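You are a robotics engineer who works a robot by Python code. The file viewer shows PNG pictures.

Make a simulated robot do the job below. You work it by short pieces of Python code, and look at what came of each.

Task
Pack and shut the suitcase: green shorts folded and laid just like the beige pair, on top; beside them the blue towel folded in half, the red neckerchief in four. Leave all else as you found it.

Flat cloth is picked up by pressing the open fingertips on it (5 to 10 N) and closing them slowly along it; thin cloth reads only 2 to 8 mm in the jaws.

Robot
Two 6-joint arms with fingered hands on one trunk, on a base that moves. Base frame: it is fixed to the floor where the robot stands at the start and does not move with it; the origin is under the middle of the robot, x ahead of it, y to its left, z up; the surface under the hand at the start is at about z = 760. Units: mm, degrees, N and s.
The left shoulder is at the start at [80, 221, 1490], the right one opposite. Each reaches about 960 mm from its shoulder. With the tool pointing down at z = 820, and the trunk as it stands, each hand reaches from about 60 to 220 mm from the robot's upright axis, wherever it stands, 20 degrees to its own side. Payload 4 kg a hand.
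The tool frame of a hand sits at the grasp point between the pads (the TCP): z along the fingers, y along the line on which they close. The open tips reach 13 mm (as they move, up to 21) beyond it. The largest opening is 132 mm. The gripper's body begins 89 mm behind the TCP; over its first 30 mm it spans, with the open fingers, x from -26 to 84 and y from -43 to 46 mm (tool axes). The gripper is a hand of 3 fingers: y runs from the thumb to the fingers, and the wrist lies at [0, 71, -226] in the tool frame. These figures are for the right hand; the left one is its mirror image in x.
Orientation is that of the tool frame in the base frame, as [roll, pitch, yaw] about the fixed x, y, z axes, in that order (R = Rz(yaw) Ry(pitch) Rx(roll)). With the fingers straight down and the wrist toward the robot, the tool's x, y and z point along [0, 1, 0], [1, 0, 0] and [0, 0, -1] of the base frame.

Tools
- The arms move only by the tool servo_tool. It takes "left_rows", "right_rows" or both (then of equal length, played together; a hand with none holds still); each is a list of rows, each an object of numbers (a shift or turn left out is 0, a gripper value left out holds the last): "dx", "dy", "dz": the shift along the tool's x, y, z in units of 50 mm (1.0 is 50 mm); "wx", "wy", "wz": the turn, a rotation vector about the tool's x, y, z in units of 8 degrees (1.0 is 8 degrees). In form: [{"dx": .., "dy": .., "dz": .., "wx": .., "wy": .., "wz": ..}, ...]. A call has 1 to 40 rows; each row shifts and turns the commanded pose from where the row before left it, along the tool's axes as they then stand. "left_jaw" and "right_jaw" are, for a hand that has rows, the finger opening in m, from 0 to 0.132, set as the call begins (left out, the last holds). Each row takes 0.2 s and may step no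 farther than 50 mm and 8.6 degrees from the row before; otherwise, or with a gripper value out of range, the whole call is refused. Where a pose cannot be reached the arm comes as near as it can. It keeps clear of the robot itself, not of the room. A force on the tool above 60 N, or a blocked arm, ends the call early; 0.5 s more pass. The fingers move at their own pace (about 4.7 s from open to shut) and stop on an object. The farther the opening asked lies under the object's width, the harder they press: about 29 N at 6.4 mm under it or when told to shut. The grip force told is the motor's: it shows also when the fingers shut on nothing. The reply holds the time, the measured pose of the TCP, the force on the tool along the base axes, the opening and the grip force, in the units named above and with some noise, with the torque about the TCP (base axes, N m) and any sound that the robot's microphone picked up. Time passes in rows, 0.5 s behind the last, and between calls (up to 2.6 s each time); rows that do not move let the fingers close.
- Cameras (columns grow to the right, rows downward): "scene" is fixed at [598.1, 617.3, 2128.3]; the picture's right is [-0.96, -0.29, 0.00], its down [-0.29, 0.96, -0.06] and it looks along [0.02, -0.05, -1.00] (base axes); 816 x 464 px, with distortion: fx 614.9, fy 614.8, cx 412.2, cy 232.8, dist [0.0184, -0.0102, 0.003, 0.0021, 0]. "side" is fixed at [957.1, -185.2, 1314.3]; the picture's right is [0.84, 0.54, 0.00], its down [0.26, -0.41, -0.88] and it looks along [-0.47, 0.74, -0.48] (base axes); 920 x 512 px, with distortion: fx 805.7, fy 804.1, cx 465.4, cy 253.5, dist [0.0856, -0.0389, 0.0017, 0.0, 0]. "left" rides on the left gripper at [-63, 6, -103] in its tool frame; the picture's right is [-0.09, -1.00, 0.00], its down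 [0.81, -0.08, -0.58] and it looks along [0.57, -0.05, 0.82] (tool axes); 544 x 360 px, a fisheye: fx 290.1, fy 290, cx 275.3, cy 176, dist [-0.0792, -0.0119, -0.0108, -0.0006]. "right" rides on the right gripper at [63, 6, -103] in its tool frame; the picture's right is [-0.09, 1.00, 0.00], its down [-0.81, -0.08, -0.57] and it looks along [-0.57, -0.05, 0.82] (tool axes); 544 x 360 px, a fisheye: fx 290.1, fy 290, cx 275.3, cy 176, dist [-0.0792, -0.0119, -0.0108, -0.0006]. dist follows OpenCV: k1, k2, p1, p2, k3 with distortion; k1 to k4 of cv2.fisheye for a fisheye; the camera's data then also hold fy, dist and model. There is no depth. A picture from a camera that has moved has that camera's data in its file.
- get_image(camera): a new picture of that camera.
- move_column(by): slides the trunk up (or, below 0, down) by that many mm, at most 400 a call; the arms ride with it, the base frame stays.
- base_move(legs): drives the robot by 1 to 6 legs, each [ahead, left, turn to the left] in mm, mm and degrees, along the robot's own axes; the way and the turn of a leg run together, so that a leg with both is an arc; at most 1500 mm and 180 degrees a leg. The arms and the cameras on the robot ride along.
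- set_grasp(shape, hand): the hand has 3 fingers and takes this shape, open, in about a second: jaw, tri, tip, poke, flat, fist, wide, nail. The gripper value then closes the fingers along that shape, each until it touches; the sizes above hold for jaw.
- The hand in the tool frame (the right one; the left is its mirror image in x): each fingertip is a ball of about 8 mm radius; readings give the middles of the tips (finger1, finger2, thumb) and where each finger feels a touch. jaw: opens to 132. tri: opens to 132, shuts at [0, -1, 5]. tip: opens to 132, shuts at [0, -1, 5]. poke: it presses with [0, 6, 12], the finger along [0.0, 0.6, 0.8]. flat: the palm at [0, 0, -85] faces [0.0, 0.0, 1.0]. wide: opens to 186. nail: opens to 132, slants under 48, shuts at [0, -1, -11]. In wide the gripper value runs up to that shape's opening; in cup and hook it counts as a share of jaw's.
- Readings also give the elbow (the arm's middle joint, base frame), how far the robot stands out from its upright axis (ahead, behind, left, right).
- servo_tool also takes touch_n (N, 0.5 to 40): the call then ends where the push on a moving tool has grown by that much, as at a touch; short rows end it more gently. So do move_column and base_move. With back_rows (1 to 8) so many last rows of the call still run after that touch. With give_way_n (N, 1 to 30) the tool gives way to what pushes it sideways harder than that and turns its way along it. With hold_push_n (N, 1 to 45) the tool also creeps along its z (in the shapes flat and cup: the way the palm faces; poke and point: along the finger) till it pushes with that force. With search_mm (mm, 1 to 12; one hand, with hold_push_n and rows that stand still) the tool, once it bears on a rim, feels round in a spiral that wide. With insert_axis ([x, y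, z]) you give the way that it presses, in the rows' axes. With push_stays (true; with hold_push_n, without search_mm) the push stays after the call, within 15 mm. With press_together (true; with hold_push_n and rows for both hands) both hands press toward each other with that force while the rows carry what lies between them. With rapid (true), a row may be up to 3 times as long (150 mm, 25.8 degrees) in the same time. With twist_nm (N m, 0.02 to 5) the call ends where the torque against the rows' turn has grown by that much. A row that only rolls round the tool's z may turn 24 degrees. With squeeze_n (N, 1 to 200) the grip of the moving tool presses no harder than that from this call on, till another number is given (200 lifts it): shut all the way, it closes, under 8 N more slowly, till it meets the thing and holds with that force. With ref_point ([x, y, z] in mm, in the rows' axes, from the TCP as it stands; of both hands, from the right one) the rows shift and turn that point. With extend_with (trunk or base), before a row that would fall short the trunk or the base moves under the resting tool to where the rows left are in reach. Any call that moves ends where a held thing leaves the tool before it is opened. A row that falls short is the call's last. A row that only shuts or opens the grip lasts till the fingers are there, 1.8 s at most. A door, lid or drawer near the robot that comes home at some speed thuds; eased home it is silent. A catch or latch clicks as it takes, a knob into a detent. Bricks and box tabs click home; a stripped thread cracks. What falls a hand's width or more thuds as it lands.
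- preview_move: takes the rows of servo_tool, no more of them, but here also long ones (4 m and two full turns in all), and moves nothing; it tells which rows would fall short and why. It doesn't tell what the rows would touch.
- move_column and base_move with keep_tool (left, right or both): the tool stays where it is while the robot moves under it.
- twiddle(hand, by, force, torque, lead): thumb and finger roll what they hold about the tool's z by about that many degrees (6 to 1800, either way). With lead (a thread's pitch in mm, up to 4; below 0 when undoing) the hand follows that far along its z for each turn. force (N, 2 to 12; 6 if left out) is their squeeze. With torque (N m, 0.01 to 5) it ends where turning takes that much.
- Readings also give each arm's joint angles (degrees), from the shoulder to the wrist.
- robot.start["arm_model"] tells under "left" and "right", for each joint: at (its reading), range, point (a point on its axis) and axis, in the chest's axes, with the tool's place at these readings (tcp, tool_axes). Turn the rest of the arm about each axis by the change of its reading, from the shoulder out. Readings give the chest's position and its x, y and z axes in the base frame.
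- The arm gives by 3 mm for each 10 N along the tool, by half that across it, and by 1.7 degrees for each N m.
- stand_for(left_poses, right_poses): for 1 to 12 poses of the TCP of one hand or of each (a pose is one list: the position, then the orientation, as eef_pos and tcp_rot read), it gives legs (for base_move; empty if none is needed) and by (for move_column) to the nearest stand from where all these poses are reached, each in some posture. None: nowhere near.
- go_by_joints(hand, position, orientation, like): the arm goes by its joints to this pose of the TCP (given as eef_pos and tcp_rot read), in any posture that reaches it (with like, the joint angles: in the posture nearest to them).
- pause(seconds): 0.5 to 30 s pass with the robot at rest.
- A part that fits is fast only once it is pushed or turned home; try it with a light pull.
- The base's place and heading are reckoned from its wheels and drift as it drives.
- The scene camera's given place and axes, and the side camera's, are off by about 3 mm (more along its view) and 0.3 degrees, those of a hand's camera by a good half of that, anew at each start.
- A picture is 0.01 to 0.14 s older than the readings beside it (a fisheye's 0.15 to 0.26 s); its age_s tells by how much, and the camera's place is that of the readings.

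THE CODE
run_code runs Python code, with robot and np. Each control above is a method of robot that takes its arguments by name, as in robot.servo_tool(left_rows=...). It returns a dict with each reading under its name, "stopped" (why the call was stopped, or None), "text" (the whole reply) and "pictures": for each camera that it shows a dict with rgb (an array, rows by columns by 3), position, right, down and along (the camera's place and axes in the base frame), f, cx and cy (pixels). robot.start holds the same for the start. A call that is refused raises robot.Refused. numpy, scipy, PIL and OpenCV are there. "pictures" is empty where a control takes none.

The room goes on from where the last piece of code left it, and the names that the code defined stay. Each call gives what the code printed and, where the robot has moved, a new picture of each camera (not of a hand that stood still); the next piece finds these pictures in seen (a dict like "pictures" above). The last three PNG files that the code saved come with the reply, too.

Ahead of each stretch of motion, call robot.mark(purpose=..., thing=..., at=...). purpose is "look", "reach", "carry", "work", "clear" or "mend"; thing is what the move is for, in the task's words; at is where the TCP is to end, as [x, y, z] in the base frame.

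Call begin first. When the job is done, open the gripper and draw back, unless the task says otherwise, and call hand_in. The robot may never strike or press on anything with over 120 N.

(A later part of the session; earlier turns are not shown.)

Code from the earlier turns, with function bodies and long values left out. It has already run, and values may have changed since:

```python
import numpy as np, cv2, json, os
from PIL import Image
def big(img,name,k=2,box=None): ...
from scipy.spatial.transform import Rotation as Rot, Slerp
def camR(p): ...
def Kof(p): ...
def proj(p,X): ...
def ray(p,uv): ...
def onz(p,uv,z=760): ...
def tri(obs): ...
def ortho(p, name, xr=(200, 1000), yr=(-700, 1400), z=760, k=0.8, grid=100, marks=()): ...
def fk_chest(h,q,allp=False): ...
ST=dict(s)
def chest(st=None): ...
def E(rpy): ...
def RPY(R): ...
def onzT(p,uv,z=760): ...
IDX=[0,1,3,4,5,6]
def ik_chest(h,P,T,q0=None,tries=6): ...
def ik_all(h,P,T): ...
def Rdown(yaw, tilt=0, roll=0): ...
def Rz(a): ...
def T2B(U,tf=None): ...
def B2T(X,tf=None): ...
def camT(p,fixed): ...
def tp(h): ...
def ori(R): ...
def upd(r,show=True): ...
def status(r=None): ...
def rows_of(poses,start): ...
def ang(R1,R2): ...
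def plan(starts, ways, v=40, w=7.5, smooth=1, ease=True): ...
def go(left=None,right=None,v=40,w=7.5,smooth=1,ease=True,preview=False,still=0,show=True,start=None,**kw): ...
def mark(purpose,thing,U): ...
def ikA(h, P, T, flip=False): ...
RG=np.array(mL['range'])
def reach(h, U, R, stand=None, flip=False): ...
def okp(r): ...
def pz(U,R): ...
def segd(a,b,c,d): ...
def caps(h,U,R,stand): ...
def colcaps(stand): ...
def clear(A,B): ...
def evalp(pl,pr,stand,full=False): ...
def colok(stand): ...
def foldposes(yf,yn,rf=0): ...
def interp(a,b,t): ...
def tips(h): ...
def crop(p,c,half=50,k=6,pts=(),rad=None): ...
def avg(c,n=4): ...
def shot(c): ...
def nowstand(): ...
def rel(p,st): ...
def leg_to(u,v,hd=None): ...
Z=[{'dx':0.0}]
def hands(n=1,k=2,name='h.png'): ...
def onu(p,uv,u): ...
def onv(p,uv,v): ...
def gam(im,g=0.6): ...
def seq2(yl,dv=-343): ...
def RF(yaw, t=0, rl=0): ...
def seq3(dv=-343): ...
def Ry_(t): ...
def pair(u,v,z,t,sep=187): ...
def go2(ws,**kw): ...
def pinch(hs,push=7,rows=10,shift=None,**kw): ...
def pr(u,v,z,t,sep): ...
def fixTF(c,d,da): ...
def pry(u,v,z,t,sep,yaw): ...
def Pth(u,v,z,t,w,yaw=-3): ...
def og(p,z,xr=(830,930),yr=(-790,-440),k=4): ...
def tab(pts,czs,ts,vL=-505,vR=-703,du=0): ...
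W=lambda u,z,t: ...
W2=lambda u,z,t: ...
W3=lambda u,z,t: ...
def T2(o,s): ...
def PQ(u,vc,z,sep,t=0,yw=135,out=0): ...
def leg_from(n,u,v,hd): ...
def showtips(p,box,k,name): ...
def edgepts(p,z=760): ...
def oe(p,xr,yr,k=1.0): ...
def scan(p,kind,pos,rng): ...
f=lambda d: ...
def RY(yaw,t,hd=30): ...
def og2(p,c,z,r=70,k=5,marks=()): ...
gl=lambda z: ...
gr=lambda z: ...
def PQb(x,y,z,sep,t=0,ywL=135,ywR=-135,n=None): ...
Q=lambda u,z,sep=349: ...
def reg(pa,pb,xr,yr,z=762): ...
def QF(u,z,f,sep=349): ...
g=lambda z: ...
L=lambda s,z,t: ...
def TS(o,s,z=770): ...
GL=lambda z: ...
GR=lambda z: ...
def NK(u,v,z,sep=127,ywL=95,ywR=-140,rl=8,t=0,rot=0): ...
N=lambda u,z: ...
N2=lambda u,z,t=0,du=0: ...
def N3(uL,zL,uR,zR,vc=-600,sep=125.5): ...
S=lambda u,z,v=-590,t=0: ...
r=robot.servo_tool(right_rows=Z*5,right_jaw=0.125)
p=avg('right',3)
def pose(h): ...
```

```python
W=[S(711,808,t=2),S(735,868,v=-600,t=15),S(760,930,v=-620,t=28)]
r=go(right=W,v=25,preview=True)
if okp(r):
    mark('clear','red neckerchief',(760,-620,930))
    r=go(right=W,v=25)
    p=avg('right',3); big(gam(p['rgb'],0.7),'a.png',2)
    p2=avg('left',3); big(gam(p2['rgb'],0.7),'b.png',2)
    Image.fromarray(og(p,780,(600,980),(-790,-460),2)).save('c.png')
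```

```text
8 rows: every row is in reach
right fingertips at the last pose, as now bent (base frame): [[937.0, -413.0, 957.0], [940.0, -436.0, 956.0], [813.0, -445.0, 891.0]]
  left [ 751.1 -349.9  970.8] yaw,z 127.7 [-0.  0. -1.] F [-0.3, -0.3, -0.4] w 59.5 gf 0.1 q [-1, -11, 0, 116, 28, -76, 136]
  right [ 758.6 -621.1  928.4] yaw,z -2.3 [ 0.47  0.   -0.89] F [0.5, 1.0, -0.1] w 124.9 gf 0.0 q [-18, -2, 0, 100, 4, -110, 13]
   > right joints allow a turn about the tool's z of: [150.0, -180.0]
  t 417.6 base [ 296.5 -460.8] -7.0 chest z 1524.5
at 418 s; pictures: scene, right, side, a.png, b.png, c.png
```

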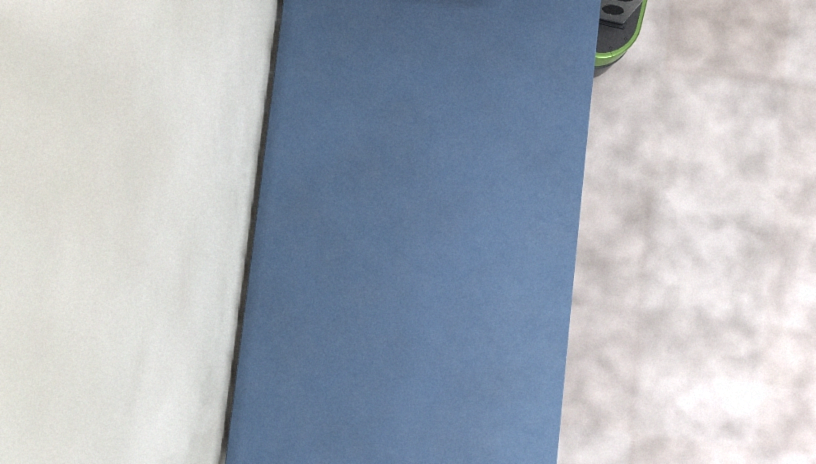

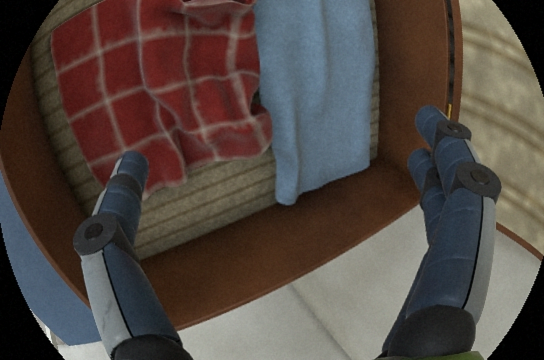

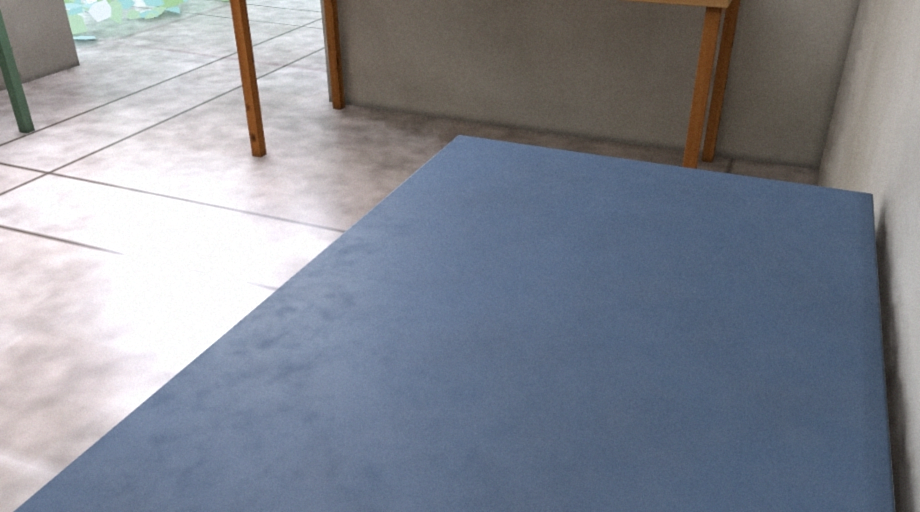

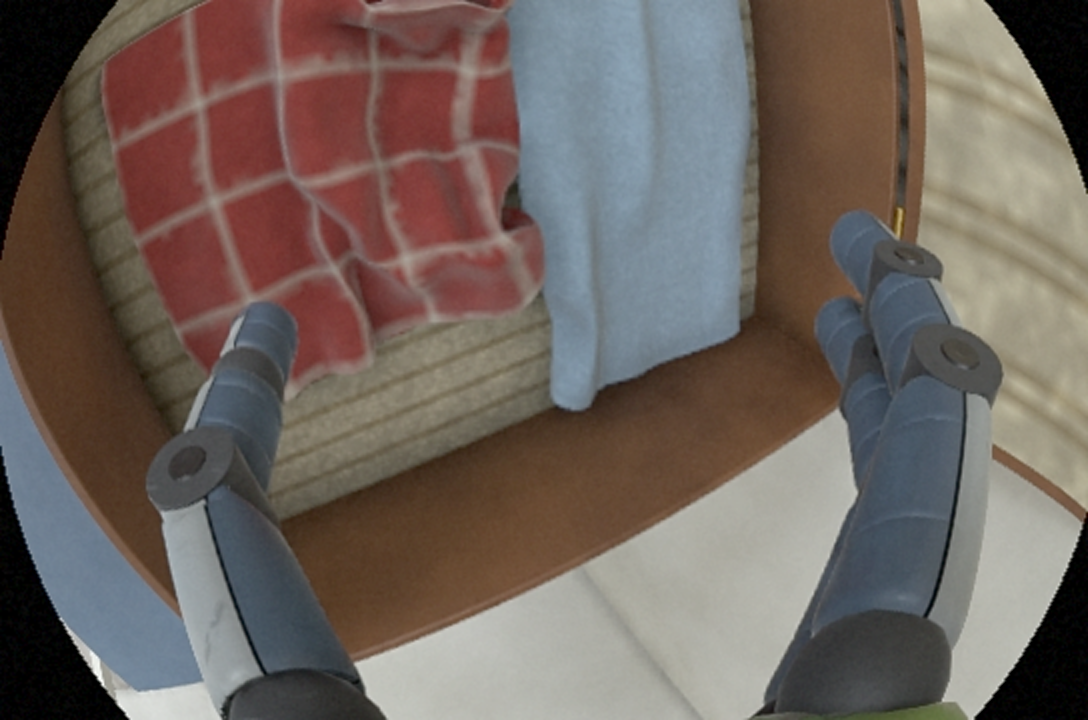

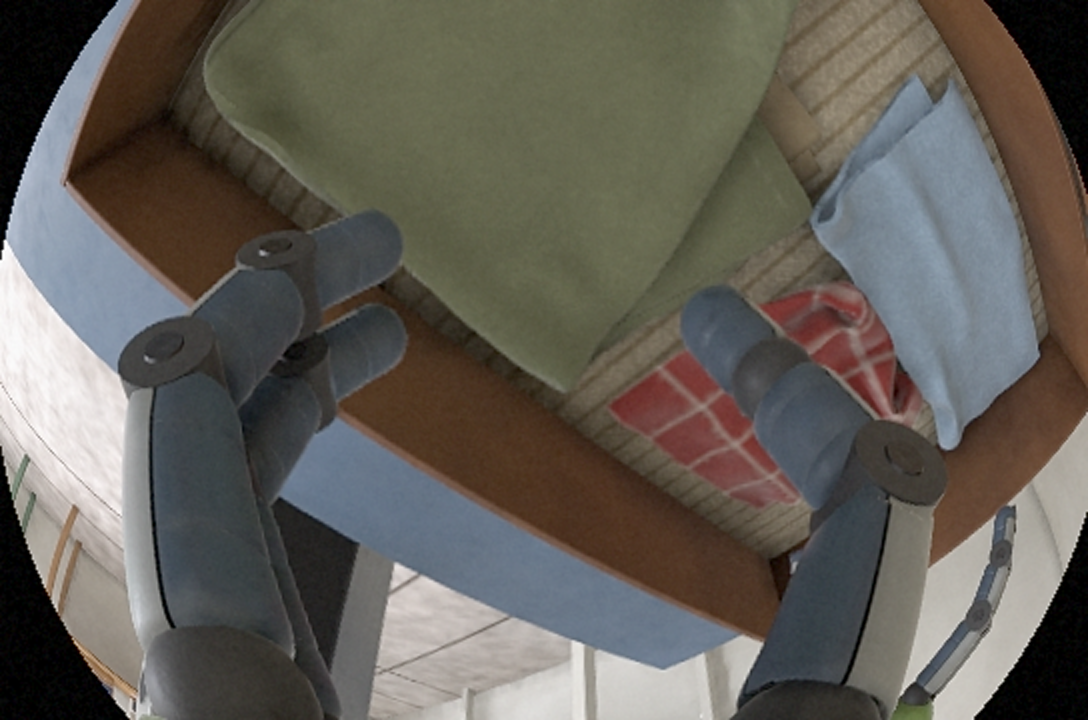

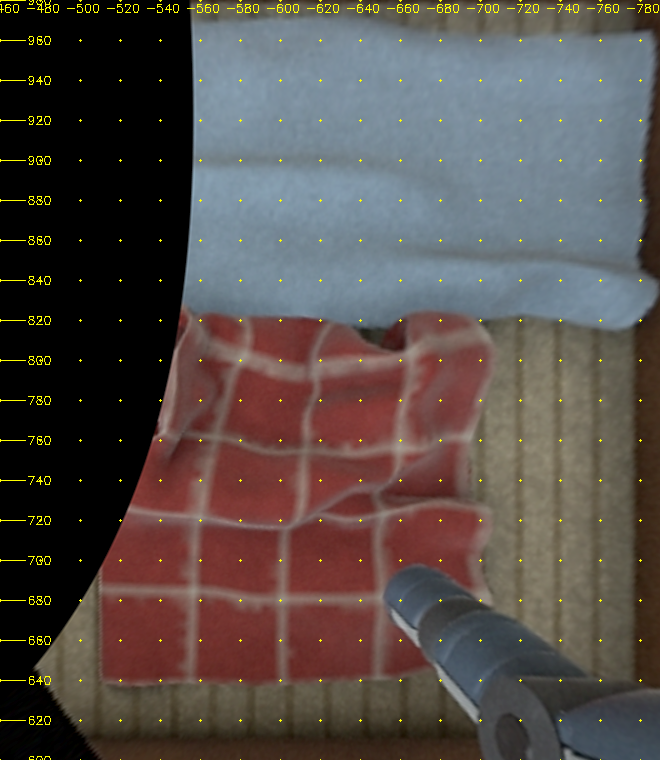

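```python
HG=dict(u=985.,z=880.,off=0.)
def lidpose(th,r,vv,beta,phi,s,dn=0.):
    c,sn=np.cos(np.radians(th)),np.sin(np.radians(th))
    er=np.array([-c,0,sn]); n=np.array([sn,0,c]); b,f=np.radians(beta),np.radians(phi)
    z=np.cos(b)*(np.cos(f)*np.array([0,-1.,0])-np.sin(f)*er)+np.sin(b)*n
    y=n-z*(n@z); y=s*y/np.linalg.norm(y); x=np.cross(y,z)
    P=np.array([HG['u'],vv,HG['z']])+r*er+(HG['off']+dn)*n
    return P,np.column_stack([x,y,z])
print(nowstand())
res=[]
ths=[101,85,65,45,25,10,0]
for stand in [nowstand(),(296,-350,0,1524),(296,-250,0,1524),(220,-300,0,1450),(250,-200,0,1450),(200,-200,0,1400)]:
  for s in (1,-1):
    for r_ in (250,340):
      for f0,f1 in [(0,0),(30,30),(0,30),(30,45),(45,45),(-20,30),(0,45)]:
        m=[]
        for th in ths:
            a=(101-th)/101
            P,R=lidpose(th,r_,-155,30-60*min(1,a*1.2),f0+(f1-f0)*a,s)
            m.append(reach('left',P,R,stand)[0])
        res.append((min(m),tuple(np.round(stand)),s,r_,f0,f1,m))
res.sort(key=lambda x:-x[0])
for x in res[:12]: print(x)
print()
for x in [x for x in res if x[1]==tuple(np.round(nowstand()))][:8]: print(x)
```

```text
(np.float64(296.5259385481954), np.float64(-460.75998680139026), -7.0, 1524.5)
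(8.3, (np.int64(296), np.int64(-250), np.int64(0), np.int64(1524)), -1, 250, -20, 30, [8.3, 10.3, 30.3, 33.2, 29.3, 31.8, 30.5])
(7.7, (np.int64(296), np.int64(-250), np.int64(0), np.int64(1524)), -1, 340, 0, 30, [43.2, 7.7, 8.5, 35.0, 30.0, 27.4, 23.1])
(7.7, (np.int64(200), np.int64(-200), np.int64(0), np.int64(1400)), -1, 250, 0, 30, [46.6, 7.7, 8.0, 29.6, 46.5, 48.4, 48.3])
(6.7, (np.int64(200), np.int64(-200), np.int64(0), np.int64(1400)), -1, 340, 30, 30, [40.8, 28.8, 7.2, 6.7, 28.4, 37.4, 46.5])
(6.4, (np.int64(296), np.int64(-350), np.int64(0), np.int64(1524)), -1, 250, -20, 30, [7.3, 6.4, 27.7, 20.9, 15.4, 16.4, 15.3])
(6.2, (np.int64(296), np.int64(-250), np.int64(0), np.int64(1524)), -1, 340, 0, 45, [43.2, 8.9, 6.2, 34.0, 36.2, 36.1, 38.5])
(5.3, (np.int64(296), np.int64(-250), np.int64(0), np.int64(1524)), -1, 250, 45, 45, [23.1, 6.8, 5.3, 38.0, 44.9, 46.7, 45.1])
(4.8, (np.int64(250), np.int64(-200), np.int64(0), np.int64(1450)), -1, 340, 30, 45, [41.4, 27.3, 4.8, 10.3, 22.8, 35.8, 37.9])
(4.2, (np.int64(296), np.int64(-350), np.int64(0), np.int64(1524)), -1, 340, 30, 30, [22.7, 6.0, 4.2, 32.6, 18.2, 10.2, 4.7])
(4.1, (np.int64(250), np.int64(-200), np.int64(0), np.int64(1450)), -1, 340, 45, 45, [32.9, 24.7, 8.8, 4.1, 21.0, 35.3, 37.9])
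(4.0, (np.int64(220), np.int64(-300), np.int64(0), np.int64(1450)), -1, 250, 30, 45, [23.0, 4.2, 4.0, 28.8, 45.4, 51.4, 47.0])
(3.8, (np.int64(220), np.int64(-300), np.int64(0), np.int64(1450)), -1, 340, -20, 30, [46.3, 7.1, 3.8, 24.9, 24.0, 24.1, 23.6])

(3.1, (np.float64(297.0), np.float64(-461.0), np.float64(-7.0), np.float64(1524.0)), -1, 250, 0, 45, [4.0, 3.1, 24.1, 18.6, 13.0, 12.6, 10.2])
(0.5, (np.float64(297.0), np.float64(-461.0), np.float64(-7.0), np.float64(1524.0)), -1, 250, 0, 30, [4.0, 3.3, 24.9, 12.9, 4.1, 2.2, 0.5])
(0.4, (np.float64(297.0), np.float64(-461.0), np.float64(-7.0), np.float64(1524.0)), -1, 250, -20, 30, [5.3, 5.2, 21.9, 6.6, 0.4, 0.7, 0.5])
(-0.1, (np.float64(297.0), np.float64(-461.0), np.float64(-7.0), np.float64(1524.0)), -1, 250, 30, 30, [-0.1, 1.6, 22.8, 22.0, 9.9, 4.3, 0.5])
(-0.1, (np.float64(297.0), np.float64(-461.0), np.float64(-7.0), np.float64(1524.0)), -1, 250, 30, 45, [-0.1, 1.5, 22.4, 27.7, 19.2, 15.1, 10.2])
(-3.0, (np.float64(297.0), np.float64(-461.0), np.float64(-7.0), np.float64(1524.0)), -1, 340, 0, 45, [20.4, -2.0, 8.3, 13.6, 2.6, -0.7, -3.0])
(-3.3, (np.float64(297.0), np.float64(-461.0), np.float64(-7.0), np.float64(1524.0)), -1, 340, 30, 45, [11.1, -3.3, 8.3, 20.4, 7.6, 1.2, -3.0])
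(-3.7, (np.float64(297.0), np.float64(-461.0), np.float64(-7.0), np.float64(1524.0)), -1, 250, 45, 45, [-3.7, 1.5, 21.8, 32.5, 22.5, 16.4, 10.2])
at 418 s; pictures: none, as the robot has not moved
```

```python
print(RG,IDX)
for s in (-1,1):
  for stand in [(296,-250,0,1524),(280,-150,-7,1480)]:
    print(s,stand)
    for th in [101,93,85,75,65,55,45,25,10,0]:
        a=(101-th)/101
        P,R=lidpose(th,320,-155,30-60*min(1,a*1.2),10+25*a,s)
        print(th,np.round(P),np.round(P+R@np.array([0,71,-226])),reach('left',P,R,stand),reach('left',P,R,stand,True))
```

```text
[[-107.  107.]
 [ -66.  124.]
 [   0.    0.]
 [   2.  147.]
 [-164.  164.]
 [-115.  115.]
 [-172.  172.]] [0, 1, 3, 4, 5, 6]
-1 (296, -250, 0, 1524)
101 [1046. -155. 1194.] [ 880.    3. 1255.] (38.2, [4, 21, 0, 86, 39, -39, -134]) (22.9, [4, 21, 0, 86, -141, 39, 46])
93 [1002. -155. 1200.] [ 846.   18. 1244.] (22.7, [6, 16, 0, 92, 53, -40, -149]) (36.6, [6, 16, 0, 92, -127, 40, 31])
85 [ 957. -155. 1199.] [ 814.   31. 1233.] (7.6, [8, 11, 0, 96, 65, -43, -164]) (49.1, [8, 11, 0, 96, -115, 43, 16])
75 [ 902. -155. 1189.] [ 776.   44. 1216.] (-6.6, [10, 5, 0, 101, 77, -49, 179]) (46.0, [10, 5, 0, 101, -103, 49, -1])
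65 [ 850. -155. 1170.] [ 740.   53. 1197.] (8.6, [13, 0, 0, 104, 86, -55, 163]) (42.7, [13, 0, 0, 104, -94, 55, -17])
55 [ 801. -155. 1142.] [ 704.   58. 1176.] (22.6, [15, -6, 0, 106, 91, -62, 149]) (40.5, [15, -6, 0, 106, -89, 62, -31])
45 [ 759. -155. 1106.] [ 670.   60. 1152.] (36.5, [17, -11, 0, 107, 94, -69, 135]) (39.7, [17, -11, 0, 107, -86, 69, -45])
25 [ 695. -155. 1015.] [ 604.   51. 1088.] (37.9, [19, -20, 0, 104, 94, -77, 106]) (37.9, [19, -20, 0, 104, -86, 77, -74])
10 [ 670. -155.  936.] [ 556.   40. 1008.] (35.4, [21, -23, 0, 92, 99, -80, 77]) (35.4, [21, -23, 0, 92, -81, 80, -103])
0 [ 665. -155.  880.] [532.  34. 932.] (30.0, [22, -19, 0, 74, 106, -85, 53]) (30.0, [22, -19, 0, 74, -74, 85, -127])
-1 (280, -150, -7, 1480)
101 [1046. -155. 1194.] [ 880.    3. 1255.] (54.5, [1, 22, 0, 92, 21, -41, -115]) (5.0, [1, 22, 0, 92, -159, 41, 65])
93 [1002. -155. 1200.] [ 846.   18. 1244.] (42.4, [2, 16, 0, 99, 33, -39, -130]) (17.3, [2, 16, 0, 99, -147, 39, 50])
85 [ 957. -155. 1199.] [ 814.   31. 1233.] (26.7, [3, 11, 0, 104, 46, -38, -145]) (30.3, [3, 11, 0, 104, -134, 38, 35])
75 [ 902. -155. 1189.] [ 776.   44. 1216.] (6.8, [5, 5, 0, 110, 61, -40, -165]) (37.5, [5, 5, 0, 110, -119, 40, 15])
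65 [ 850. -155. 1170.] [ 740.   53. 1197.] (-4.3, [6, -2, 0, 113, 73, -44, 176]) (33.5, [6, -2, 0, 113, -107, 44, -4])
55 [ 801. -155. 1142.] [ 704.   58. 1176.] (12.7, [7, -8, 0, 116, 82, -48, 159]) (30.9, [7, -8, 0, 116, -98, 48, -21])
45 [ 759. -155. 1106.] [ 670.   60. 1152.] (28.8, [7, -14, 0, 117, 87, -53, 143]) (29.5, [7, -14, 0, 117, -93, 53, -37])
25 [ 695. -155. 1015.] [ 604.   51. 1088.] (32.3, [5, -24, 0, 115, 93, -56, 110]) (32.3, [5, -24, 0, 115, -87, 56, -70])
10 [ 670. -155.  936.] [ 556.   40. 1008.] (37.6, [1, -28, 0, 103, 107, -53, 76]) (37.6, [1, -28, 0, 103, -73, 53, -104])
0 [ 665. -155.  880.] [532.  34. 932.] (39.9, [-2, -26, 0, 88, 124, -58, 48]) (39.8, [-2, -26, 0, 88, -56, 58, -132])
1 (296, -250, 0, 1524)
101 [1046. -155. 1194.] [1003.   73. 1243.] (4.6, [9, 47, 0, 40, 81, -110, 7]) (-1.2, [9, 47, 0, 40, -99, 110, -173])
93 [1002. -155. 1200.] [ 976.   75. 1250.] (-1.8, [10, 40, 0, 54, 80, -117, 6]) (-2.4, [10, 40, 0, 54, -100, 117, -174])
85 [ 957. -155. 1199.] [ 947.   75. 1255.] (-7.4, [10, 34, 0, 65, 78, -122, 2]) (-7.4, [10, 34, 0, 65, -102, 122, -178])
75 [ 902. -155. 1189.] [ 909.   71. 1260.] (-13.4, [11, 27, 0, 77, 74, -128, -4]) (-13.4, [11, 27, 0, 77, -106, 128, 176])
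65 [ 850. -155. 1170.] [ 867.   63. 1260.] (-17.7, [11, 21, 0, 88, 67, -133, -12]) (-17.7, [11, 21, 0, 88, -113, 133, 168])
55 [ 801. -155. 1142.] [ 822.   52. 1256.] (-19.5, [10, 13, 0, 97, 57, -135, -23]) (-19.5, [10, 13, 0, 97, -123, 135, 157])
45 [ 759. -155. 1106.] [ 776.   37. 1243.] (-17.8, [9, 6, 0, 105, 45, -133, -35]) (-17.8, [9, 6, 0, 105, -135, 133, 145])
25 [ 695. -155. 1015.] [ 684.    0. 1194.] (-0.8, [6, -10, 0, 114, 24, -116, -54]) (-0.8, [6, -10, 0, 114, -156, 116, 126])
10 [ 670. -155.  936.] [ 615.  -20. 1122.] (25.4, [2, -21, 0, 111, 17, -90, -59]) (0.8, [2, -21, 0, 111, -163, 90, 121])
0 [ 665. -155.  880.] [ 573.  -24. 1054.] (41.1, [2, -25, 0, 102, 18, -67, -63]) (2.1, [2, -25, 0, 102, -162, 67, 117])
1 (280, -150, -7, 1480)
101 [1046. -155. 1194.] [1003.   73. 1243.] (11.0, [8, 42, 0, 57, 84, -104, 20]) (11.0, [8, 42, 0, 57, -96, 104, -160])
93 [1002. -155. 1200.] [ 976.   75. 1250.] (5.0, [9, 36, 0, 68, 84, -110, 18]) (5.0, [9, 36, 0, 68, -96, 110, -162])
85 [ 957. -155. 1199.] [ 947.   75. 1255.] (-0.5, [9, 32, 0, 77, 82, -116, 14]) (-0.5, [9, 32, 0, 77, -98, 116, -166])
75 [ 902. -155. 1189.] [ 909.   71. 1260.] (-6.7, [8, 26, 0, 87, 78, -122, 9]) (-6.7, [8, 26, 0, 87, -102, 122, -171])
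65 [ 850. -155. 1170.] [ 867.   63. 1260.] (-11.6, [7, 20, 0, 97, 72, -127, 2]) (-11.6, [7, 20, 0, 97, -108, 127, -178])
55 [ 801. -155. 1142.] [ 822.   52. 1256.] (-14.5, [6, 13, 0, 105, 63, -130, -7]) (-14.5, [6, 13, 0, 105, -117, 130, 173])
45 [ 759. -155. 1106.] [ 776.   37. 1243.] (-14.3, [4, 6, 0, 113, 52, -129, -18]) (-14.3, [4, 6, 0, 113, -128, 129, 162])
25 [ 695. -155. 1015.] [ 684.    0. 1194.] (-0.8, [-4, -10, 0, 121, 27, -116, -34]) (-0.8, [-4, -10, 0, 121, -153, 116, 146])
10 [ 670. -155.  936.] [ 615.  -20. 1122.] (24.2, [-12, -21, 0, 118, 16, -91, -36]) (-0.5, [-12, -21, 0, 118, -164, 91, 144])
0 [ 665. -155.  880.] [ 573.  -24. 1054.] (37.2, [-16, -26, 0, 110, 11, -68, -35]) (-4.8, [-16, -26, 0, 110, -169, 68, 145])
at 418 s; pictures: none, as the robot has not moved
```

```python
def arc(r_,f0,f1,b0=30,b1=-30,s=-1,ths=(101,93,85,75,65,55,45,35,25,10,0),vv=-155):
    out=[]
    for th in ths:
        a=(101-th)/101
        out.append(lidpose(th,r_,vv,b0+(b1-b0)*min(1,a*1.2),f0+(f1-f0)*a,s))
    return out
def score(A,stand,flip):
    o=[reach('left',P,R,stand,flip) for P,R in A]
    if any(q is None for m,q in o): return -99,None
    Q=np.array([q for m,q in o])
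    if np.abs(np.diff(Q,axis=0)).max()>90: return -50,Q
    return min(m for m,q in o),Q
n=nowstand(); res=[]
for flip in (False,True):
  for stand in [n,(n[0],n[1],n[2],1580),(n[0],n[1],n[2],1460),(296,-380,-7,1560),(296,-300,-7,1540),(296,-400,10,1540),(296,-250,0,1524)]:
    best=[]
    for r_ in (200,250,300,340):
      for f0 in (-30,-15,0,20,45):
        for f1 in (15,30,45,60):
          sc,Q=score(arc(r_,f0,f1),stand,flip); best.append((sc,r_,f0,f1,None if Q is None else (Q[0].tolist(),Q[-1].tolist())))
    best.sort(key=lambda x:-x[0]); print(flip,np.round(stand),*best[:3],sep='\n    ')
```

```text
False
    [ 297. -461.   -7. 1524.]
    (-6.0, 200, 45, 30, ([31, 22, 0, 79, 47, -52, 178], [54, 23, 0, 24, 85, -110, 47]))
    (-6.0, 200, 45, 45, ([31, 22, 0, 79, 47, -52, 178], [56, 7, 0, 48, 96, -99, 56]))
    (-6.0, 200, 45, 60, ([31, 22, 0, 79, 47, -52, 178], [56, -3, 0, 61, 105, -86, 56]))
False
    [ 297. -461.   -7. 1580.]
    (9.1, 200, 0, 60, ([36, 30, 0, 37, 96, -49, 163], [56, 7, 0, 34, 105, -90, 40]))
    (4.7, 200, 20, 60, ([35, 25, 0, 54, 76, -47, 167], [56, 7, 0, 34, 105, -90, 40]))
    (3.3, 200, 45, 60, ([31, 22, 0, 69, 53, -46, 169], [56, 7, 0, 34, 105, -90, 40]))
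False
    [ 297. -461.   -7. 1460.]
    (-50, 200, -30, 30, ([35, 20, 0, 60, 98, -46, -160], [54, 10, 0, 58, 93, -110, 70]))
    (-50, 200, -30, 45, ([35, 20, 0, 60, 98, -46, -160], [56, -1, 0, 70, 98, -97, 71]))
    (-50, 200, -30, 60, ([35, 20, 0, 60, 98, -46, -160], [56, -10, 0, 79, 103, -83, 68]))
False
    [ 296 -380   -7 1560]
    (-0.4, 200, -15, 45, ([28, 21, 0, 48, 106, -42, 172], [46, 3, 0, 45, 102, -92, 48]))
    (-0.4, 200, -15, 60, ([28, 21, 0, 48, 106, -42, 172], [42, -7, 0, 56, 114, -78, 44]))
    (-3.3, 200, -15, 30, ([28, 21, 0, 48, 106, -42, 172], [45, 19, 0, 21, 90, -103, 41]))
False
    [ 296 -300   -7 1540]
    (0.5, 200, -30, 30, ([17, 16, 0, 52, 125, -33, 171], [34, 2, 0, 50, 100, -93, 53]))
    (0.5, 200, -30, 45, ([17, 16, 0, 52, 125, -33, 171], [31, -7, 0, 61, 111, -79, 50]))
    (0.5, 200, -30, 60, ([17, 16, 0, 52, 125, -33, 171], [22, -14, 0, 67, 128, -63, 39]))
False
    [ 296 -400   10 1540]
    (2.3, 200, 0, 45, ([9, 32, 0, 41, 95, -38, 170], [22, 9, 0, 41, 106, -86, 49]))
    (2.3, 200, 0, 60, ([9, 32, 0, 41, 95, -38, 170], [17, -1, 0, 54, 119, -71, 46]))
    (-3.3, 250, -30, 60, ([7, 33, 0, 34, 119, -40, 175], [23, -8, 0, 61, 115, -75, 48]))
False
    [ 296 -250    0 1524]
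    (7.2, 200, -30, 30, ([2, 19, 0, 51, 134, -27, 165], [14, 1, 0, 56, 107, -83, 54]))
    (7.2, 200, -30, 45, ([2, 19, 0, 51, 134, -27, 165], [9, -8, 0, 65, 120, -67, 48]))
    (7.2, 200, -30, 60, ([2, 19, 0, 51, 134, -27, 165], [-2, -14, 0, 70, 144, -51, 30]))
True
    [ 297. -461.   -7. 1524.]
    (29.1, 200, 20, 60, ([35, 23, 0, 67, -113, 50, 1], [56, -3, 0, 61, -75, 86, -124]))
    (29.1, 200, 45, 60, ([31, 22, 0, 79, -133, 52, -2], [56, -3, 0, 61, -75, 86, -124]))
    (26.6, 200, 0, 60, ([36, 24, 0, 56, -96, 49, 1], [56, -3, 0, 61, -75, 86, -124]))
True
    [ 297. -461.   -7. 1580.]
    (19.8, 250, 0, 60, ([36, 27, 0, 52, -94, 48, -2], [64, 1, 0, 42, -81, 95, -137]))
    (19.8, 250, 20, 60, ([35, 25, 0, 63, -112, 49, -1], [64, 1, 0, 42, -81, 95, -137]))
    (19.8, 250, 45, 60, ([30, 24, 0, 75, -133, 51, -3], [64, 1, 0, 42, -81, 95, -137]))
True
    [ 297. -461.   -7. 1460.]
    (32.1, 200, 20, 60, ([35, 23, 0, 78, -121, 55, 13], [56, -10, 0, 79, -77, 83, -112]))
    (26.4, 200, 0, 60, ([36, 22, 0, 71, -106, 51, 16], [56, -10, 0, 79, -77, 83, -112]))
    (25.9, 200, 45, 60, ([31, 24, 0, 87, -138, 59, 6], [56, -10, 0, 79, -77, 83, -112]))
True
    [ 296 -380   -7 1560]
    (33.6, 200, 0, 60, ([28, 20, 0, 58, -91, 41, -3], [42, -7, 0, 56, -66, 78, -136]))
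    (33.6, 200, 20, 60, ([27, 18, 0, 69, -113, 41, 1], [42, -7, 0, 56, -66, 78, -136]))
    (30.4, 250, 0, 60, ([28, 19, 0, 67, -101, 41, 10], [51, -12, 0, 61, -72, 85, -134]))
True
    [ 296 -300   -7 1540]
    (35.6, 200, 0, 45, ([19, 14, 0, 69, -99, 32, 8], [31, -7, 0, 61, -69, 79, -130]))
    (35.6, 200, 20, 45, ([18, 14, 0, 78, -124, 36, 15], [31, -7, 0, 61, -69, 79, -130]))
    (34.3, 300, -15, 60, ([18, 15, 0, 78, -105, 31, 32], [37, -26, 0, 74, -62, 75, -138]))
True
    [ 296 -400   10 1540]
    (39.4, 250, 20, 60, ([7, 30, 0, 62, -120, 41, 9], [23, -8, 0, 61, -65, 75, -132]))
    (34.2, 300, 0, 60, ([8, 31, 0, 60, -108, 40, 18], [30, -13, 0, 66, -70, 81, -130]))
    (34.2, 300, 20, 60, ([7, 32, 0, 67, -126, 45, 18], [30, -13, 0, 66, -70, 81, -130]))
True
    [ 296 -250    0 1524]
    (39.8, 250, -15, 45, ([4, 17, 0, 70, -95, 23, 21], [11, -15, 0, 71, -61, 69, -132]))
    (39.8, 250, 0, 45, ([4, 17, 0, 76, -119, 28, 31], [11, -15, 0, 71, -61, 69, -132]))
    (39.7, 200, 0, 45, ([4, 17, 0, 68, -104, 25, 14], [9, -8, 0, 65, -60, 67, -132]))
at 418 s; pictures: none, as the robot has not moved
```

```python
AM=robot.start['arm_model']
def fkT(h,q,stand=None):
    m=AM[h]; stand=stand or nowstand()
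    Rr=np.eye(3); t=np.zeros(3)
    for i in range(7):
        ax=np.array(m['axis'][i],float)
        if not ax.any(): continue
        ax/=np.linalg.norm(ax); Ri=Rot.from_rotvec(ax*np.radians(q[i]-m['at'][i])).as_matrix(); pt=np.array(m['point'][i],float)
        t=t+Rr@(pt-Ri@pt); Rr=Rr@Ri
    P=Rr@np.array(m['tcp'])+t; T=Rr@np.array(m['tool_axes']).T
    C=Rz(stand[2]); u_,s_,vt=np.linalg.svd(C@T)
    return C@P+np.array([stand[0],stand[1],stand[3]]),u_@vt
q0=np.array(ST['left_joint angles']); print(fkT('left',q0),tp('left'))
Pg,Rg=lidpose(101,280,-155,30,20,-1); Pp=Pg-Rg[:,2]*110
m,q1=reach('left',Pp,Rg,flip=True); print(Pg,Pp,m,q1,reach('left',Pg,Rg,flip=True)); q1=np.array(q1)
for a in np.linspace(0,1,11):
    P,R=fkT('left',q0+(q1-q0)*a); print(round(a,1),np.round(P),'z',np.round(R[:,2],2),'y',np.round(R[:,1],2),'cam',np.round(P+R@np.array([-63,6,-103])),'look',np.round(R@np.array([.57,-.05,.82]),2))
```

```text
(array([ 744.76832343, -349.16661394,  973.41316403]), array([[-7.92191640e-01, -6.10272215e-01,  4.78355402e-04],
       [-6.10267673e-01,  7.92188343e-01,  3.31613408e-03],
       [-2.40269206e-03,  2.33508886e-03, -9.99994387e-01]])) (array([ 751.11904025, -349.8515927 ,  970.8       ]), array([[-0.79122233, -0.61151143, -0.00458286],
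       [-0.61152611,  0.79121828,  0.00307552],
       [ 0.00174533,  0.00523596, -0.99998477]]))
[1038.42651871 -155.         1154.85561137] [ 990.65392311  -65.48225505 1197.33328138] 45.5 [45, 28, 0, 80, -118, 67, 14] (42.5, [35, 25, 0, 77, -122, 55, 14])
0.0 [ 745. -349.  973.] z [ 0.  0. -1.] y [-0.61  0.79  0.  ] cam [ 791. -306. 1077.] look [-0.42 -0.38 -0.82]
0.1 [ 848. -252.  996.] z [ 0.32  0.32 -0.89] y [-0.67  0.74  0.03] cam [ 854. -243. 1117.] look [-0.09 -0.11 -0.99]
0.2 [ 921. -151. 1062.] z [ 0.51  0.63 -0.58] y [-0.71  0.69  0.12] cam [ 894. -189. 1174.] look [ 0.18  0.28 -0.94]
0.3 [ 961.  -71. 1158.] z [ 0.57  0.81 -0.13] y [-0.77  0.58  0.27] cam [ 916. -154. 1233.] look [ 0.34  0.66 -0.67]
0.4 [ 978.  -32. 1261.] z [0.54 0.77 0.34] y [-0.82  0.39  0.41] cam [ 929. -141. 1281.] look [ 0.38  0.9  -0.22]
0.5 [ 986.  -36. 1347.] z [0.48 0.5  0.72] y [-0.86  0.13  0.49] cam [ 940. -141. 1307.] look [0.35 0.89 0.28]
0.6 [ 995.  -68. 1394.] z [0.47 0.08 0.88] y [-0.86 -0.16  0.48] cam [ 953. -140. 1307.] look [0.32 0.64 0.7 ]
0.7 [1009. -107. 1394.] z [ 0.5  -0.35  0.79] y [-0.85 -0.4   0.36] cam [ 964. -126. 1283.] look [0.35 0.21 0.91]
0.8 [1021. -127. 1349.] z [ 0.55 -0.69  0.48] y [-0.83 -0.53  0.19] cam [ 967.  -91. 1246.] look [ 0.42 -0.25  0.87]
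0.9 [1018. -114. 1276.] z [ 0.54 -0.84  0.05] y [-0.84 -0.54  0.05] cam [ 957.  -35. 1208.] look [ 0.49 -0.62  0.61]
1.0 [ 989.  -68. 1198.] z [ 0.43 -0.82 -0.38] y [-0.89 -0.46 -0.  ] cam [ 928.   35. 1179.] look [ 0.5  -0.84  0.22]
at 418 s; pictures: none, as the robot has not moved
```

```python
ps=avg('side',3); big(gam(ps['rgb'],0.8),'a.png',3,(720,0,920,260))
print(onz(ps,[(819,166),(700,155),(343,100)],0))
def tabpose(th,t,r=408,vv=-460,yaw=0,dn=0):
    c,sn=np.cos(np.radians(th)),np.sin(np.radians(th))
    return np.array([HG['u'],vv,HG['z']])+r*np.array([-c,0,sn])+(HG['off']+dn)*np.array([sn,0,c]),RF(yaw,t)
for stand in [nowstand(),(296,-461,-7,1585),(220,-400,0,1585),(180,-300,0,1585),(180,-300,0,1500),(120,-300,0,1560)]:
    print(np.round(stand),[reach('right',*tabpose(th,t),stand)[0] for th,t in [(101,45),(90,45),(80,45),(65,50),(50,55),(35,62),(20,70),(10,72),(0,75)]])
```

```text
[[ 1065.9  3066.      0. ]
 [  601.9  3011.9     0. ]
 [-1185.   3084.2     0. ]]
[ 297. -461.   -7. 1524.] [0.1, -12.4, -19.9, -20.5, -10.7, 9.1, 27.0, 21.5, 18.4]
[ 296 -461   -7 1585] [6.6, -5.5, -12.3, -11.0, 0.3, 19.6, 27.1, 21.6, 18.5]
[ 220 -400    0 1585] [12.5, -2.2, -10.0, -9.5, 2.3, 20.8, 35.7, 40.7, 44.0]
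[ 180 -300    0 1585] [11.9, 1.1, -7.7, -8.0, 3.8, 19.4, 33.1, 35.3, 40.8]
[ 180 -300    0 1500] [10.5, -7.7, -17.5, -20.7, -12.1, 7.9, 18.0, 29.7, 33.4]
[ 120 -300    0 1560] [-99, 10.3, -2.7, -6.7, 1.3, 23.4, 33.6, 41.7, 45.5]
at 418 s; pictures: a.png
```

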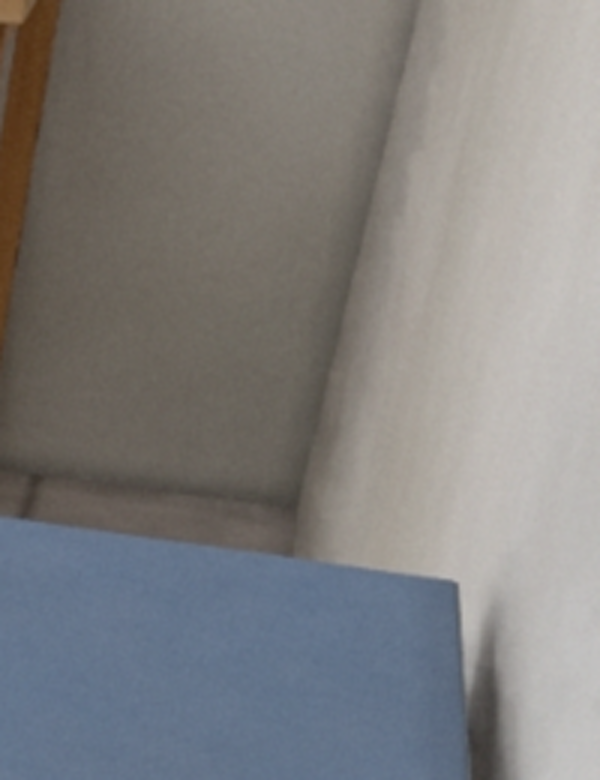

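```python
def tool_plane(p,h,uv,x):
    P,R=tp(h); r_=ray(p,uv)@R; o=R.T@(p['position']-P); t=(x-o[0])/r_[:,0]
    return np.round(o+r_*t[:,None],0)
pl=avg('left',2)
print('thumb centre line',tool_plane(pl,'left',[(358,160),(385,187),(450,230),(440,310),(430,350)],-4))
print('thumb side discs',tool_plane(pl,'left',[(450,229)],-10))
print('finger',tool_plane(pl,'left',[(183,122),(138,125),(83,174),(112,310)],-20))
A=arc(210,5,45,b0=28,b1=-20,ths=(101,95,85,75,65,55,45,35,25,18))
for stand in [(296.5,-461,-7,1582),(296.5,-420,-7,1582),(270,-420,0,1582),(296,-400,5,1582),(296,-330,0,1582),(296,-250,0,1560),(250,-330,0,1560)]:
    best=[]
    for r_ in (190,220,250):
      for f0 in (-30,-15,0,15):
        for f1 in (15,30,45):
          sc,Q=score(arc(r_,f0,f1,b0=28,b1=-20,ths=(101,95,85,75,65,55,45,35,25,18)),stand,False); best.append((sc,r_,f0,f1,None if Q is None else (Q[0].tolist(),Q[-1].tolist())))
    best.sort(key=lambda x:-x[0]); print(np.round(stand),*best[:3],sep='\n    ')
```

```text
thumb centre line [[ -4. -36.  -2.]
 [ -4. -43. -20.]
 [ -4. -64. -44.]
 [ -4. -46. -75.]
 [ -4. -39. -87.]]
thumb side discs [[-10. -57. -49.]]
finger [[-20.  33. -12.]
 [-20.  50. -16.]
 [-20.  56. -48.]
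 [-20.  28. -85.]]
[ 296. -461.   -7. 1582.]
    (10.0, 190, 15, 45, ([36, 29, 0, 44, 83, -49, 162], [53, 16, 0, 37, 95, -98, 67]))
    (5.4, 220, 0, 45, ([37, 31, 0, 39, 93, -51, 167], [56, 12, 0, 43, 93, -102, 71]))
    (2.0, 220, 15, 45, ([36, 28, 0, 52, 78, -50, 170], [57, 9, 0, 48, 94, -100, 72]))
[ 296. -420.   -7. 1582.]
    (10.7, 190, 0, 45, ([33, 28, 0, 38, 98, -48, 161], [49, 12, 0, 42, 97, -96, 69]))
    (5.8, 220, -15, 45, ([32, 29, 0, 34, 108, -50, 166], [52, 8, 0, 48, 95, -101, 72]))
    (5.4, 190, 15, 45, ([32, 24, 0, 52, 81, -45, 167], [49, 9, 0, 46, 98, -94, 69]))
[ 270 -420    0 1582]
    (7.8, 190, 15, 45, ([22, 37, 0, 30, 92, -42, 154], [36, 17, 0, 34, 102, -89, 65]))
    (6.7, 220, 15, 45, ([21, 34, 0, 41, 83, -42, 165], [38, 10, 0, 47, 100, -90, 71]))
    (4.1, 250, 0, 30, ([22, 36, 0, 35, 95, -44, 168], [40, 21, 0, 28, 93, -106, 68]))
[ 296 -400    5 1582]
    (11.9, 190, 15, 45, ([14, 32, 0, 39, 87, -40, 160], [28, 12, 0, 42, 103, -87, 67]))
    (10.0, 220, 0, 45, ([15, 34, 0, 34, 100, -42, 162], [31, 8, 0, 49, 101, -91, 71]))
    (6.7, 250, -15, 45, ([15, 35, 0, 29, 111, -44, 165], [33, 5, 0, 54, 99, -95, 75]))
[ 296 -330    0 1582]
    (11.0, 190, 0, 45, ([14, 26, 0, 42, 103, -37, 161], [26, 5, 0, 51, 106, -83, 68]))
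    (9.0, 220, -15, 45, ([14, 27, 0, 38, 116, -39, 163], [28, 1, 0, 57, 104, -87, 72]))
    (8.2, 220, -15, 30, ([14, 27, 0, 38, 116, -39, 163], [28, 13, 0, 37, 99, -99, 69]))
[ 296 -250    0 1560]
    (14.7, 190, -15, 45, ([4, 23, 0, 43, 124, -31, 157], [13, 0, 0, 62, 112, -73, 71]))
    (12.9, 220, -30, 45, ([2, 24, 0, 40, 139, -34, 157], [15, -4, 0, 67, 110, -77, 74]))
    (10.9, 190, -15, 30, ([4, 23, 0, 43, 124, -31, 157], [15, 10, 0, 45, 108, -88, 71]))
[ 250 -330    0 1560]
    (5.4, 190, 0, 45, ([13, 36, 0, 27, 109, -37, 154], [23, 10, 0, 49, 108, -80, 71]))
    (3.8, 190, 15, 30, ([12, 32, 0, 44, 83, -33, 168], [24, 21, 0, 29, 104, -91, 66]))
    (3.8, 190, 15, 45, ([12, 32, 0, 44, 83, -33, 168], [22, 7, 0, 53, 108, -76, 71]))
at 418 s; pictures: none, as the robot has not moved
```

```python
from scipy.spatial.transform import Slerp
Pg,Rg=lidpose(101,190,-155,28,15,-1)
Pl,Rl=tp('left'); sl=Slerp([0,1],Rot.from_matrix([Rl,Rg]))
L1p=(np.array([850,-150,1010.]),sl(0.6).as_matrix())
R1p=(np.array([745,-500,960.]),RF(0,38))
print(reach('left',*L1p),reach('right',*R1p),evalp(L1p,R1p,nowstand(),True))
for a in (0.2,0.4,0.6,0.8,1): print(a,reach('left',Pl+(L1p[0]-Pl)*min(1,a/0.6),sl(a).as_matrix()))
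r=go(left=[L1p],right=[R1p],v=35,preview=True)
```

```text
(22.6, [44, 10, 0, 85, 64, -80, 149]) (11.6, [-38, -2, 0, 104, 1, -103, 32]) (11.6, 127)
0.2 (35.2, [19, -6, 0, 109, 43, -80, 136])
0.4 (30.3, [34, 2, 0, 99, 55, -82, 142])
0.6 (22.6, [44, 10, 0, 85, 64, -80, 149])
0.8 (11.6, [47, 7, 0, 83, 70, -73, 160])
1 (-0.2, [49, 3, 0, 82, 75, -64, 172])
10 rows: every row is in reach
left fingertips at the last pose, as now bent (base frame): [[829.0, 45.0, 991.0], [828.0, 27.0, 1007.0], [903.0, 48.0, 1015.0]]
right fingertips at the last pose, as now bent (base frame): [[892.0, -296.0, 1000.0], [896.0, -319.0, 999.0], [783.0, -330.0, 912.0]]
at 418 s; pictures: scene, side
```

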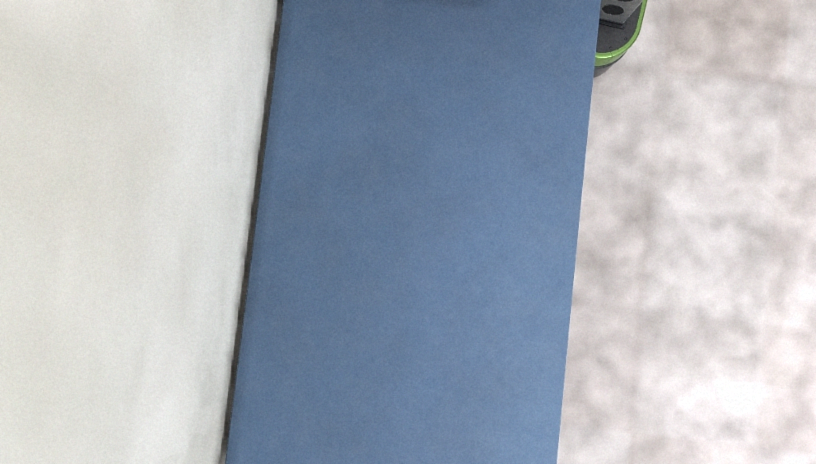

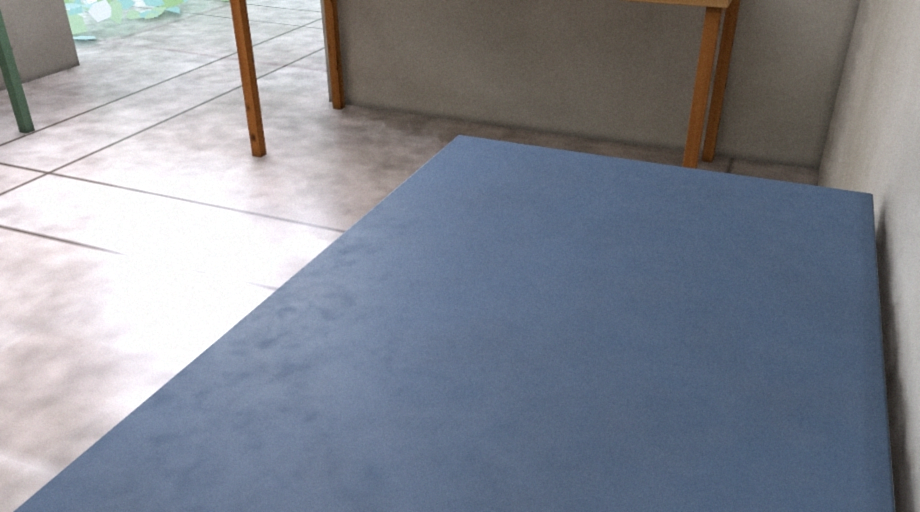

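```python
mark('reach','suitcase lid',L1p[0])
r=go(left=[L1p],right=[R1p],v=35,left_jaw=0.036,right_jaw=0.06)
p=avg('right',3); big(gam(p['rgb'],0.7),'a.png',2)
pl1=avg('left',3); big(gam(pl1['rgb'],0.7),'b.png',2)
Image.fromarray(og(p,780,(600,980),(-790,-440),2)).save('c.png')
```

```text
left [ 848.7 -149.4 1009.7] yaw,z 176.4 [ 0.09 -0.71 -0.7 ] F [-0.2, 0.2, -1.3] w 35.7 gf 0.0 q [44, 9, 0, 86, 64, -80, 150]
  right [ 745.6 -499.9  959.7] yaw,z -0.3 [ 0.62 -0.   -0.79] F [0.7, 1.5, 0.2] w 59.8 gf 0.1 q [-39, -3, 0, 105, 1, -103, 32]
   > left joints allow a turn about the tool's z of: [60.0, -20.0]
   > right joints allow a turn about the tool's z of: [120.0, -210.0]
  t 420.8 base [ 296.5 -460.8] -7.0 chest z 1524.5
at 421 s; pictures: scene, right, left, side, a.png, b.png, c.png
```

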